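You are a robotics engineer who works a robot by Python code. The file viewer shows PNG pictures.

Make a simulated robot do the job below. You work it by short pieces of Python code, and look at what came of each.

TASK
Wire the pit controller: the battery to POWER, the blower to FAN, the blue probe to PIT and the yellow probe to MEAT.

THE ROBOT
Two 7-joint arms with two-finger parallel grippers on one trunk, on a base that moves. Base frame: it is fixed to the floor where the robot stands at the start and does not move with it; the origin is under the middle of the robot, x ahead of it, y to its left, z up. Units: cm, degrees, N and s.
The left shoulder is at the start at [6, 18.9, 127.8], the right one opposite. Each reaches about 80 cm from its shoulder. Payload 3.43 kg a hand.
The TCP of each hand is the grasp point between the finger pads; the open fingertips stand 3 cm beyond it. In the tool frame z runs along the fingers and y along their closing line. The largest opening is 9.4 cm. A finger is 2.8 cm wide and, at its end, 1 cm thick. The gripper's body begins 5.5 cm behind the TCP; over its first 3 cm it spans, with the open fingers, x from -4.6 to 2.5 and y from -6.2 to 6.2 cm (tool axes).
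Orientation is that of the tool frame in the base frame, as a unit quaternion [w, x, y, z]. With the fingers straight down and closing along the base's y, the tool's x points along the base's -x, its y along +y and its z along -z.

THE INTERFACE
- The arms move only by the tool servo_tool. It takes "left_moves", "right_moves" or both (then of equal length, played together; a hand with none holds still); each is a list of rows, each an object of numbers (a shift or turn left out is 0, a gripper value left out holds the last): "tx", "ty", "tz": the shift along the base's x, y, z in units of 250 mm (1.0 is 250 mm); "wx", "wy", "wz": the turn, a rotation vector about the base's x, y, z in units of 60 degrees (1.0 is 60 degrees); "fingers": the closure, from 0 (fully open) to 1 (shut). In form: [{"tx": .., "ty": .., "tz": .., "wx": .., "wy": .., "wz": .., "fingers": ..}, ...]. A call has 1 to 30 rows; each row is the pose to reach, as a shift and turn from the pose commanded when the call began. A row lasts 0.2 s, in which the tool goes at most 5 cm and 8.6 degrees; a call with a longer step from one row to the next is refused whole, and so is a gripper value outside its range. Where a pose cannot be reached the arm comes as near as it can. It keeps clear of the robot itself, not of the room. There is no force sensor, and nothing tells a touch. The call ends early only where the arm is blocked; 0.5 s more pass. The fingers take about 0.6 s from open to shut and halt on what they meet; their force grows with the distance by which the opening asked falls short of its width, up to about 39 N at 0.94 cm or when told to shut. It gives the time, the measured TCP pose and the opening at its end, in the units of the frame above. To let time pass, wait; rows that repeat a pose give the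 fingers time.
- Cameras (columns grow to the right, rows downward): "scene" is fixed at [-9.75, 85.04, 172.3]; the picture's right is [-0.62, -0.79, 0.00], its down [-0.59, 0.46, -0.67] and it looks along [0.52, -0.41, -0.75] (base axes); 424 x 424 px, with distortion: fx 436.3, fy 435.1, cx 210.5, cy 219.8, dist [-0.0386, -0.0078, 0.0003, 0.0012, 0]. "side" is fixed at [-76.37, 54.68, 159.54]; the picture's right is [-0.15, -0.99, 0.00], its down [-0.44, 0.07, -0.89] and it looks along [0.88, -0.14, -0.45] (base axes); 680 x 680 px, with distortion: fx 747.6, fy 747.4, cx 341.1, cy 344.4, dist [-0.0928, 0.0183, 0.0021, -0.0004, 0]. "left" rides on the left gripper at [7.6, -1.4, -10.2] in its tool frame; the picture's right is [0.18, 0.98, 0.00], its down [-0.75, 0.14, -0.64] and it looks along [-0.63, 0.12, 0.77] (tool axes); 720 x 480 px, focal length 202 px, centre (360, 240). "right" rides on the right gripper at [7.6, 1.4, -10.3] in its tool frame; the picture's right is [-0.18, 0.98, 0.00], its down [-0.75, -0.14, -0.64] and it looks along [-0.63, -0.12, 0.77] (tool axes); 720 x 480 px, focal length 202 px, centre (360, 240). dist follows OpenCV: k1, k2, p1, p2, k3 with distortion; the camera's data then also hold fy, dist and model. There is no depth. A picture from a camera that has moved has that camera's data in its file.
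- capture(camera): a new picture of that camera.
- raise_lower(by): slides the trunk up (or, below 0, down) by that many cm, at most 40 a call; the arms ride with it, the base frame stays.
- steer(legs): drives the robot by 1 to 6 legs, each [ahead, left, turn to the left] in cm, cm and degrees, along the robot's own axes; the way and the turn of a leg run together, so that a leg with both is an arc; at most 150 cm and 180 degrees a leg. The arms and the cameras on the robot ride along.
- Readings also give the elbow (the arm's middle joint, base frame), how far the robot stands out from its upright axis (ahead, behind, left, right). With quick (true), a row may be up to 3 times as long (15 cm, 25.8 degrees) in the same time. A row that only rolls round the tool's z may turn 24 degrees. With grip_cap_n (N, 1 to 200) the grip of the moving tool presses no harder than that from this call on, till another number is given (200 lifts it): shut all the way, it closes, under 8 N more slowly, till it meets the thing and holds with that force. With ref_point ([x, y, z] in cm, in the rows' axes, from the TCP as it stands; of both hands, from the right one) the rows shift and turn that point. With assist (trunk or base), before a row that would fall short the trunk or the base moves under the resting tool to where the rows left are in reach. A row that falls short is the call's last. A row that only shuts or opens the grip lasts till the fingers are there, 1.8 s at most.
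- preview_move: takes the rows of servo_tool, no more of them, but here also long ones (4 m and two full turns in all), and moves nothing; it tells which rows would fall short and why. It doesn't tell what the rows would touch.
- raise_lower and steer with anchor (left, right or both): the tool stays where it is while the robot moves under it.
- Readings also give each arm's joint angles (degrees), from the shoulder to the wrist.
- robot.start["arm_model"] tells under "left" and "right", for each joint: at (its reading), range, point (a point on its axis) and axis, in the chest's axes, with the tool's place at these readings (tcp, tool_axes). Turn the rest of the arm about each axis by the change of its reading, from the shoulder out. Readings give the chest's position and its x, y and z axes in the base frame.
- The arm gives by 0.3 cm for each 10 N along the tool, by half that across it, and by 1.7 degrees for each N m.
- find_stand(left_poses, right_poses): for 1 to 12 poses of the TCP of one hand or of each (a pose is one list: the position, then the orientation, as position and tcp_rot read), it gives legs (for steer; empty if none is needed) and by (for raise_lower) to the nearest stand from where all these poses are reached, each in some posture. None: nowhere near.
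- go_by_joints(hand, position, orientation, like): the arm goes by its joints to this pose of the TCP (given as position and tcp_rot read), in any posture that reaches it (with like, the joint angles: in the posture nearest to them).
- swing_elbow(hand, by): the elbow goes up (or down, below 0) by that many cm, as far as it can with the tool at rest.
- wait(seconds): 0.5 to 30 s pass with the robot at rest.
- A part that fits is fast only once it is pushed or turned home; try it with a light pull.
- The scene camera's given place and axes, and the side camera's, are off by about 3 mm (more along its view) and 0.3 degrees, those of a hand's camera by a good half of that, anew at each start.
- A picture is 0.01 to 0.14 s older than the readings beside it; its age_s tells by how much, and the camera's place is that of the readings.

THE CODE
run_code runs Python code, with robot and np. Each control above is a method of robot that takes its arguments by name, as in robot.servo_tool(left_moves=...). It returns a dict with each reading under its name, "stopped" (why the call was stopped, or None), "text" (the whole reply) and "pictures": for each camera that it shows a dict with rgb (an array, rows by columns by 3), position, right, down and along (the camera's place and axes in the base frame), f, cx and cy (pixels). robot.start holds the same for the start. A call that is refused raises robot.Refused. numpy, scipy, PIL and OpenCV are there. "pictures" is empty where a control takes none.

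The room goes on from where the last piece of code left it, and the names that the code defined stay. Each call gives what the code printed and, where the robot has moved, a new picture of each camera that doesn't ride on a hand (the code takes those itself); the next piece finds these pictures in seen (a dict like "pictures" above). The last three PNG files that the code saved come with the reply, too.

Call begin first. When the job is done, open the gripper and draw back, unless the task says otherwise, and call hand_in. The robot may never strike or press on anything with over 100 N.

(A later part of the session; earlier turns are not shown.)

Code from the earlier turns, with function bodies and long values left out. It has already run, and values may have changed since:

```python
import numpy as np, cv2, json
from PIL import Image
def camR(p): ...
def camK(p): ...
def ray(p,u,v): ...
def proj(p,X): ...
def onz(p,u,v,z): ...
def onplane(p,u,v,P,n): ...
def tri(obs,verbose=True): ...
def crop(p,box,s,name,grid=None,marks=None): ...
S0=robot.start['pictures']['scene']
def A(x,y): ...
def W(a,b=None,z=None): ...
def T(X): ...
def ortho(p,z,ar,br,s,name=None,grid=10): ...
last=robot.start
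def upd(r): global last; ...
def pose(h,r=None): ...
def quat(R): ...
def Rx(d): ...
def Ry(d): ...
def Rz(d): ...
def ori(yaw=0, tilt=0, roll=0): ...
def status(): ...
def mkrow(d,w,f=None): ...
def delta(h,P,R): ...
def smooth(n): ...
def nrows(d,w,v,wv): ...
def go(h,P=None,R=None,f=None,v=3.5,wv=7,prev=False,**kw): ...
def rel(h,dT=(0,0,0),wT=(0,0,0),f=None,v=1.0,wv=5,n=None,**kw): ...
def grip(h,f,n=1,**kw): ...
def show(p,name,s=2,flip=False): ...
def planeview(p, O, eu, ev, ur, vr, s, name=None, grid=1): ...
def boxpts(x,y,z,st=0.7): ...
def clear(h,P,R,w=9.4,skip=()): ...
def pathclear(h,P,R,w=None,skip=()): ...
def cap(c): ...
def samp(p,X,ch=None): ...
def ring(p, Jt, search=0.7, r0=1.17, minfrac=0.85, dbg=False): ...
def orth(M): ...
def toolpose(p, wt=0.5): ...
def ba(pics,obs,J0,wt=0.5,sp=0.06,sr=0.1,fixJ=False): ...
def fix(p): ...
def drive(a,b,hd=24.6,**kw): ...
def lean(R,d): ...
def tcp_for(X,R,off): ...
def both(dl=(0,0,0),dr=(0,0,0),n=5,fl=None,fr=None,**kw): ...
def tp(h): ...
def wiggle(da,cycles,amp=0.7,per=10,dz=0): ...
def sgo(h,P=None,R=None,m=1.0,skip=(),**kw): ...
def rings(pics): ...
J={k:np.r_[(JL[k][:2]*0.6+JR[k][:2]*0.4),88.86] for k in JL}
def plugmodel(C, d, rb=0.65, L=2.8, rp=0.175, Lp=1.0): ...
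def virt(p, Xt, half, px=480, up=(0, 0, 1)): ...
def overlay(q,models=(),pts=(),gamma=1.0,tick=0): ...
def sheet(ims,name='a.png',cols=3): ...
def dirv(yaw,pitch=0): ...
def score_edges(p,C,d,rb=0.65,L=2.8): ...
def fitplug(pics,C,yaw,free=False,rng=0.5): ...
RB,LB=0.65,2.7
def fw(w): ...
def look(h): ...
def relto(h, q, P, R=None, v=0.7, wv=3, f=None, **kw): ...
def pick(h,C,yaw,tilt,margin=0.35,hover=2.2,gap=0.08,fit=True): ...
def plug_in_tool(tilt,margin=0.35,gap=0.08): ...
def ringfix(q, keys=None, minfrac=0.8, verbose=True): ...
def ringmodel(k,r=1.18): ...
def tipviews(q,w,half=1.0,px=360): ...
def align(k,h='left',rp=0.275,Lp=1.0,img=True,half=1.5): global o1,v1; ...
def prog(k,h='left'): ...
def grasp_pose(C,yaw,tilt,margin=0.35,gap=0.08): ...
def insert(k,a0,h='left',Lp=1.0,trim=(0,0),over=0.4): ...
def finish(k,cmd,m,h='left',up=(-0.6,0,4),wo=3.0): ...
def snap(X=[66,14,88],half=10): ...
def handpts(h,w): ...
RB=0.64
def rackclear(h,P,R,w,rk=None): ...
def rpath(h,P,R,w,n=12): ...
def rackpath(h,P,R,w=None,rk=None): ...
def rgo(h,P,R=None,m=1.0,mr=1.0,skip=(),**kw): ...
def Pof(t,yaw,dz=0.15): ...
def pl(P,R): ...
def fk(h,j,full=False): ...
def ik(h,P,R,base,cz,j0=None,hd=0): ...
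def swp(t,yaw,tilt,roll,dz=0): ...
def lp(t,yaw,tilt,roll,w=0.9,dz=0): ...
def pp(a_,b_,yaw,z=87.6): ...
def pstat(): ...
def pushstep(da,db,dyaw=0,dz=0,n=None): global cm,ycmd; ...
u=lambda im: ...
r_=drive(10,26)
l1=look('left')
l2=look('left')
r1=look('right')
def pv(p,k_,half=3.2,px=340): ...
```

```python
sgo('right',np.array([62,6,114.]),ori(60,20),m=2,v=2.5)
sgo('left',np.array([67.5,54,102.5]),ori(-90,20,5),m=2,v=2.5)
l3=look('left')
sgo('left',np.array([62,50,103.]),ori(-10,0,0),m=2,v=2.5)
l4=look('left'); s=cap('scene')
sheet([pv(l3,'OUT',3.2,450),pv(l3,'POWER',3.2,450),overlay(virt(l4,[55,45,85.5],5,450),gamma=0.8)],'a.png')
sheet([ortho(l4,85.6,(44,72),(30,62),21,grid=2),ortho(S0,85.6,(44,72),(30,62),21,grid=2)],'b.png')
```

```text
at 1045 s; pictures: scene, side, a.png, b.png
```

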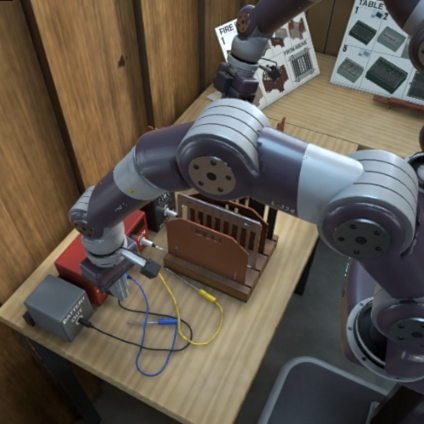

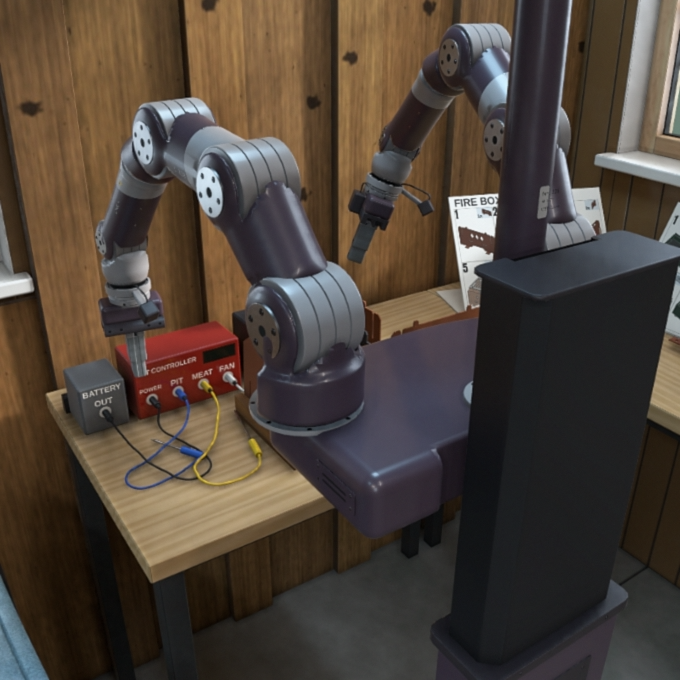

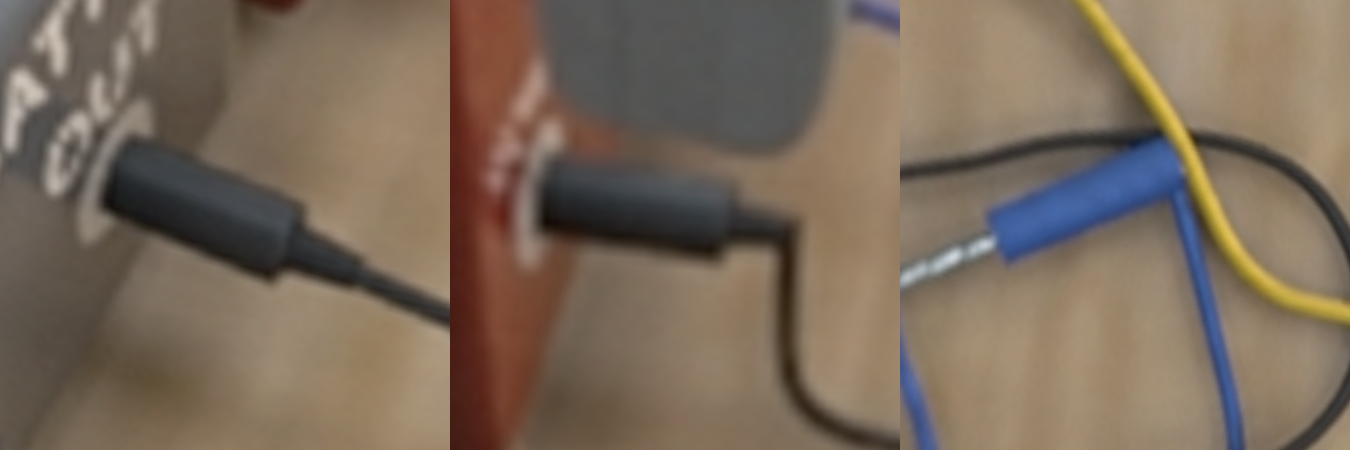

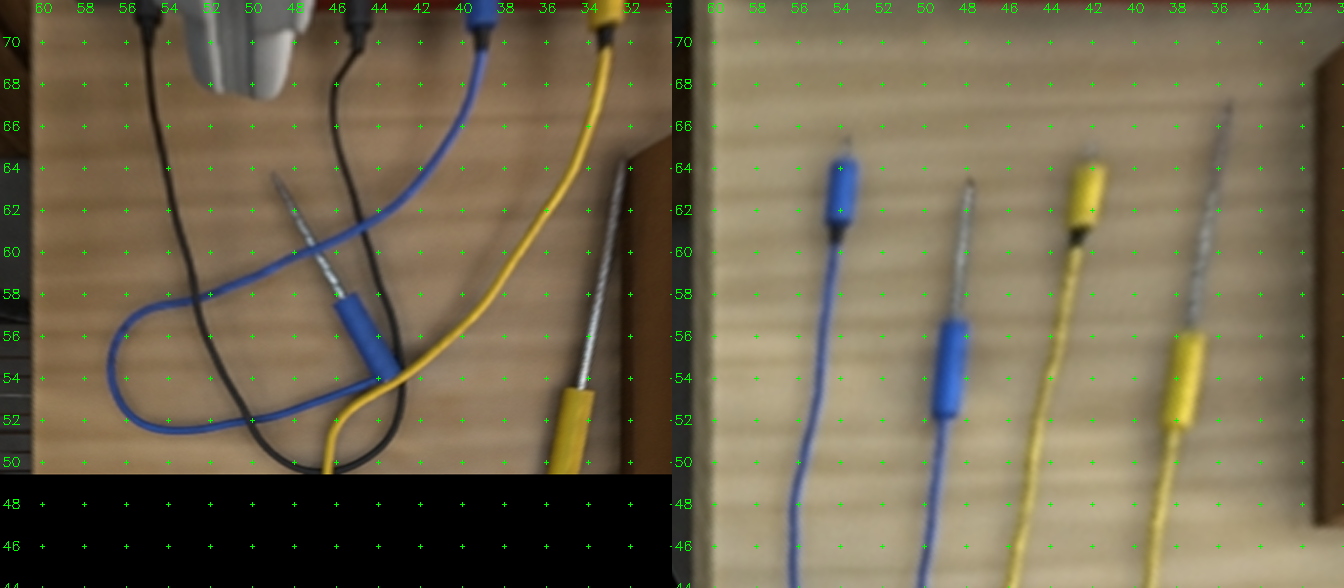

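```python
grip('left',fw(1.85),n=4)
tb=np.array([57.7,45.55]); P,R=lp(tb,29,0,0,dz=0.1)
sgo('left',P+[0,0,3],R,m=2,v=2)
q=look('left')
Image.fromarray(ortho(q,85.63,(50,64),(38,54),44,grid=1)).save('a.png')
```

```text
at 1049 s; pictures: scene, side, a.png
```

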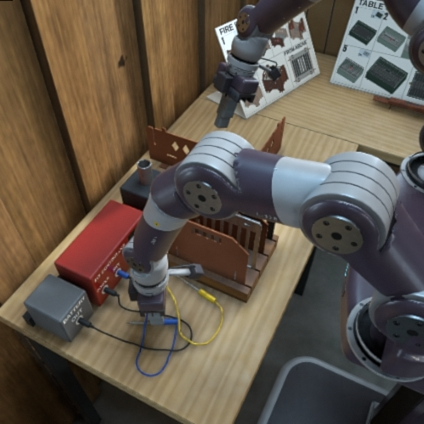

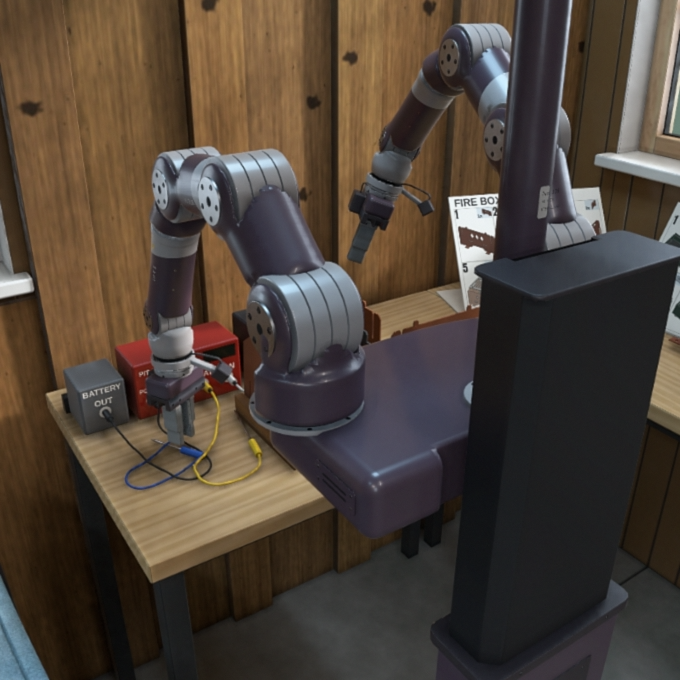

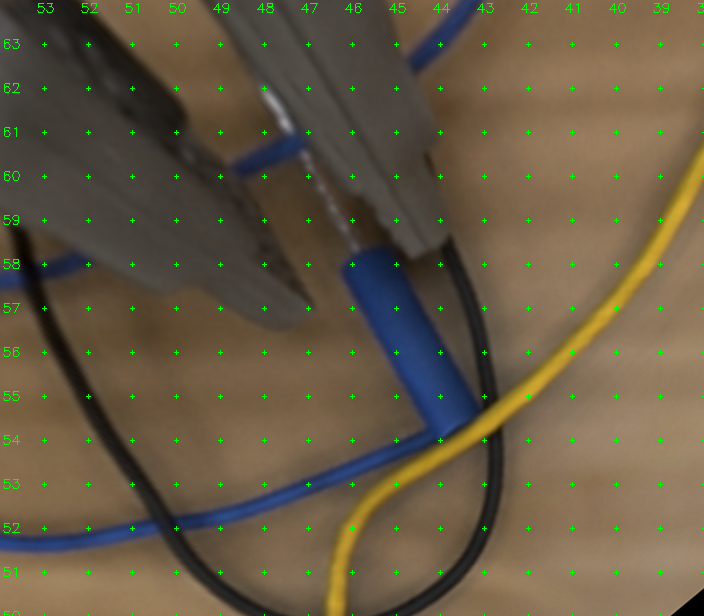

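```python
tb=np.array([57.8,45.6]); P,R=lp(tb,29,0,0,dz=0.22)
relto('left',q,P+[0,0,0.8],R,v=0.7); q=look('left'); relto('left',q,P,R,v=0.3); q=look('left'); print(T(q['tp'])-P)
grip('left',1,n=1,grip_cap_n=10); print('w',last['left_width'])
if 0.9<last['left_width']<1.5:
    q=look('left'); P,R=lp((56.8,47.8),4,0,0,dz=0.3); relto('left',q,P,R,v=0.4,wv=3); print('w',last['left_width'])
    rel('left',(0,0,-0.06),n=2); q1=look('left')
grip('left',fw(1.7),n=5); grip('left',fw(2.3),n=4)
rel('left',(0,0,4),v=0.8); rel('left',(2,1,8),v=2); upd(robot.wait(seconds=2))
q=look('left')
sheet([ortho(q1,85.6,(44,72),(32,62),21,grid=2),ortho(q,85.6,(44,72),(32,62),21,grid=2)])
```

```text
[-0.06  0.05  0.03]
w 1.22
w 1.22
at 1066 s; pictures: scene, side, a.png
```

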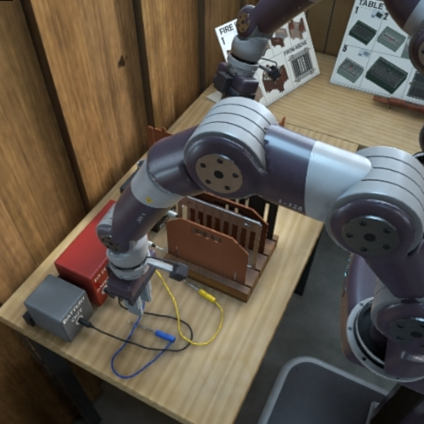

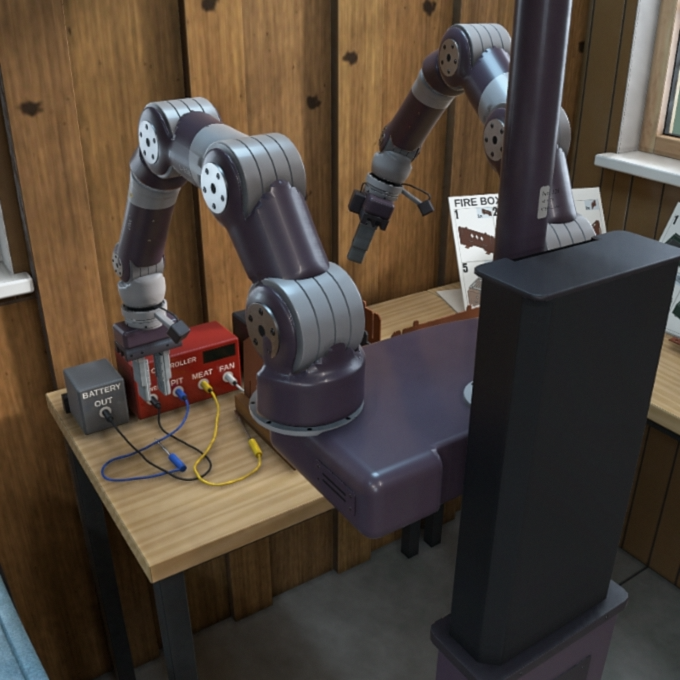

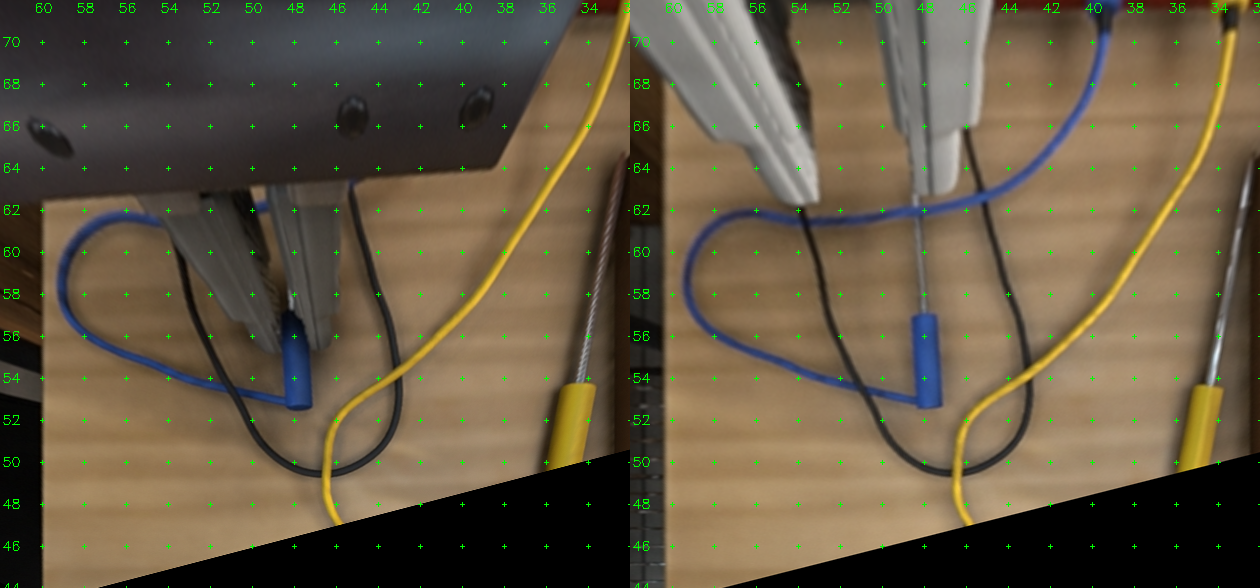

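```python
sgo('left',np.array([58,50,114.]),ori(0,10),m=2,v=3)
sgo('right',np.array([58,4,116.]),ori(0,20),m=2,v=3)
grip('left',0,n=1,grip_cap_n=200); grip('right',0,n=1,grip_cap_n=200)
lf=look('left')
r_=drive(-14,14); print(r_['stopped']); upd(robot.wait(seconds=3)); status()
s=cap('scene'); d_=cap('side')
u=lambda im,f=1.55: cv2.resize(im,None,fx=f,fy=f,interpolation=cv2.INTER_CUBIC)
sheet([u(S0['rgb']),u(s['rgb'])],'a.png')
sheet([ortho(S0,88.86,(60,90),(8,62),12,grid=5),ortho(s,88.86,(60,90),(8,62),12,grid=5)],'b.png')
Image.fromarray(u(d_['rgb'][270:530,40:360],4)).save('c.png')
```

```text
None
left T [ 34.24  37.98 114.04] z [ 0.18 -0.   -0.98] y [-0.  1. -0.] w 9.38 j [8.2, 11.9, 32.1, 90.8, 2.7, 35.1, -9.9]
right T [ 34.51  -8.03 115.87] z [ 0.34 -0.   -0.94] y [ 0.  1. -0.] w 9.38 j [4.7, 15.3, 14.4, 110.4, 4.6, 20.1, -8.9]
base [-13.47  13.99] 24.4 chest z 126.35 clock 1077.9 02:37
at 1078 s; pictures: scene, side, a.png, b.png, c.png
```

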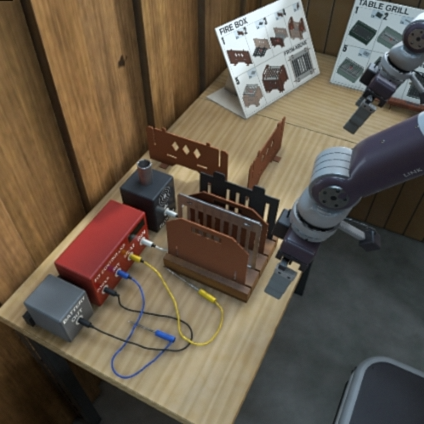

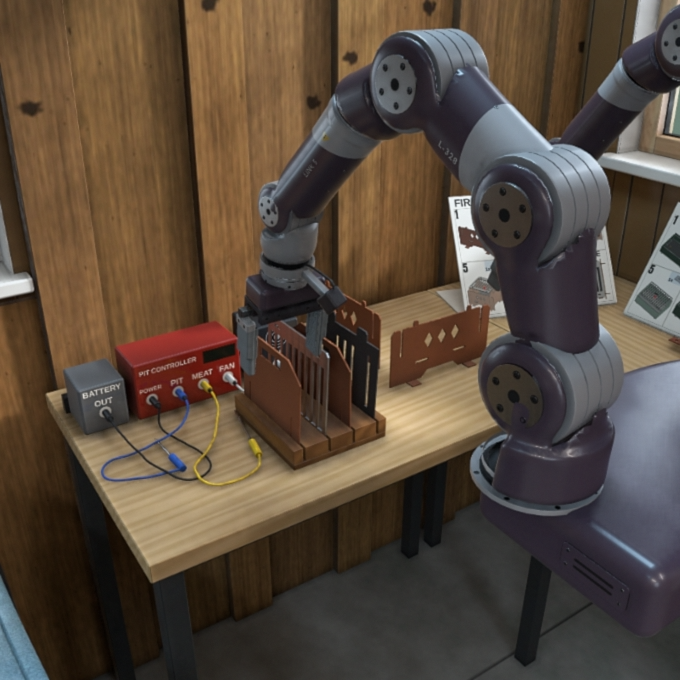

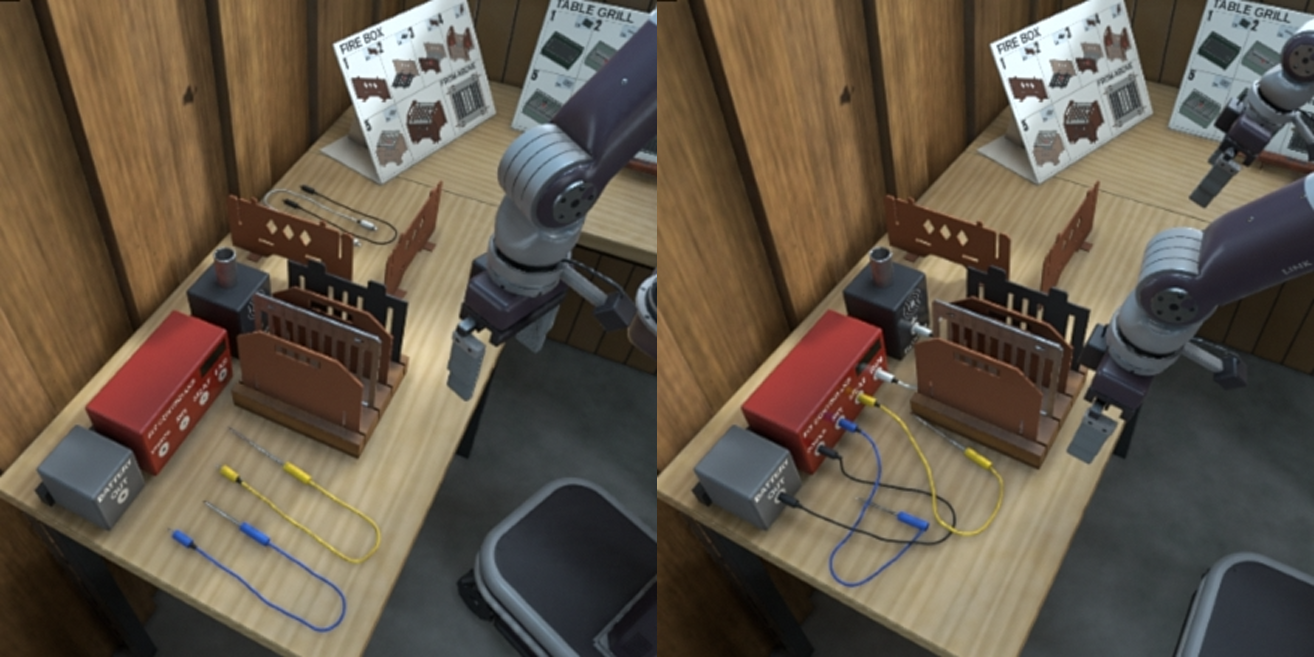

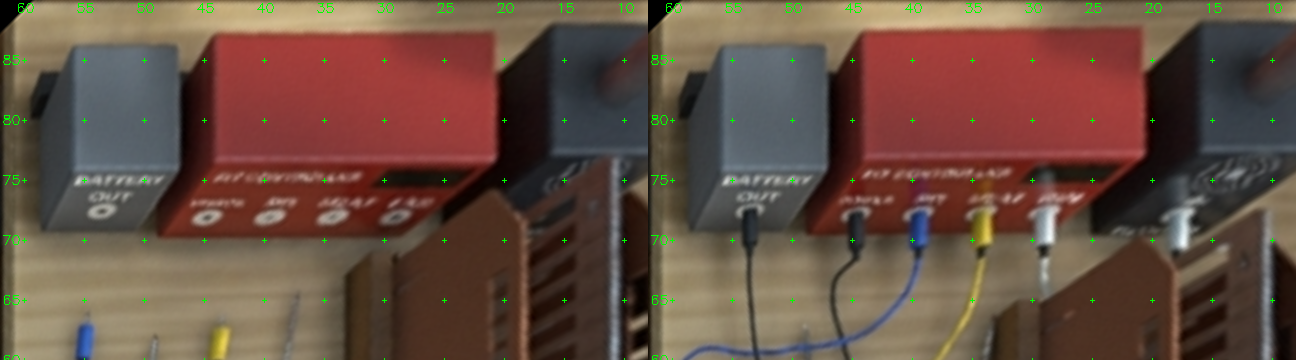

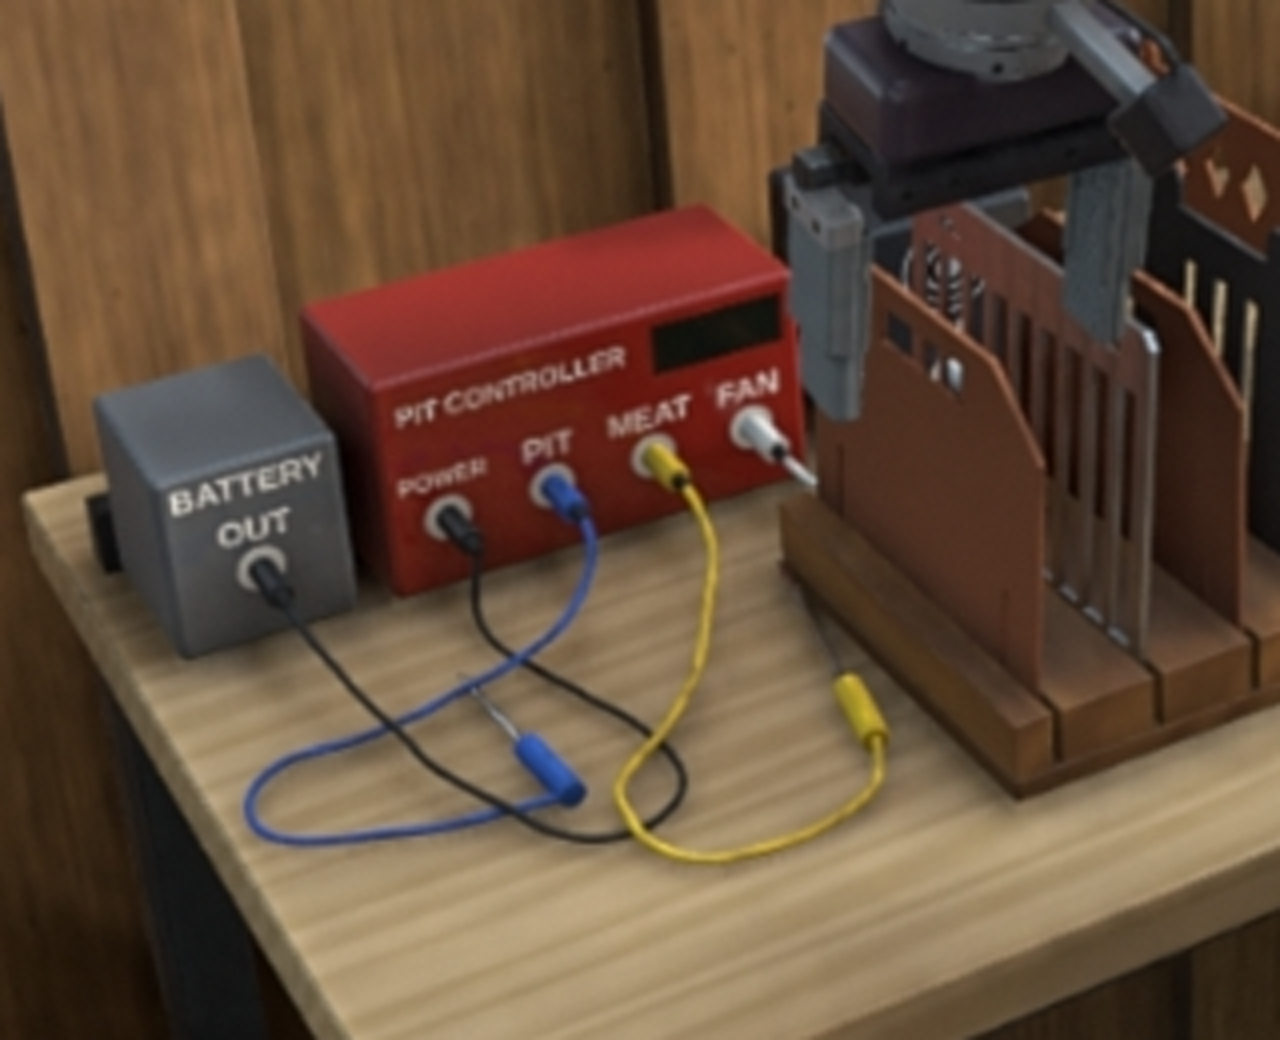

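Request:
hand_in()

```text
Handed in.
```

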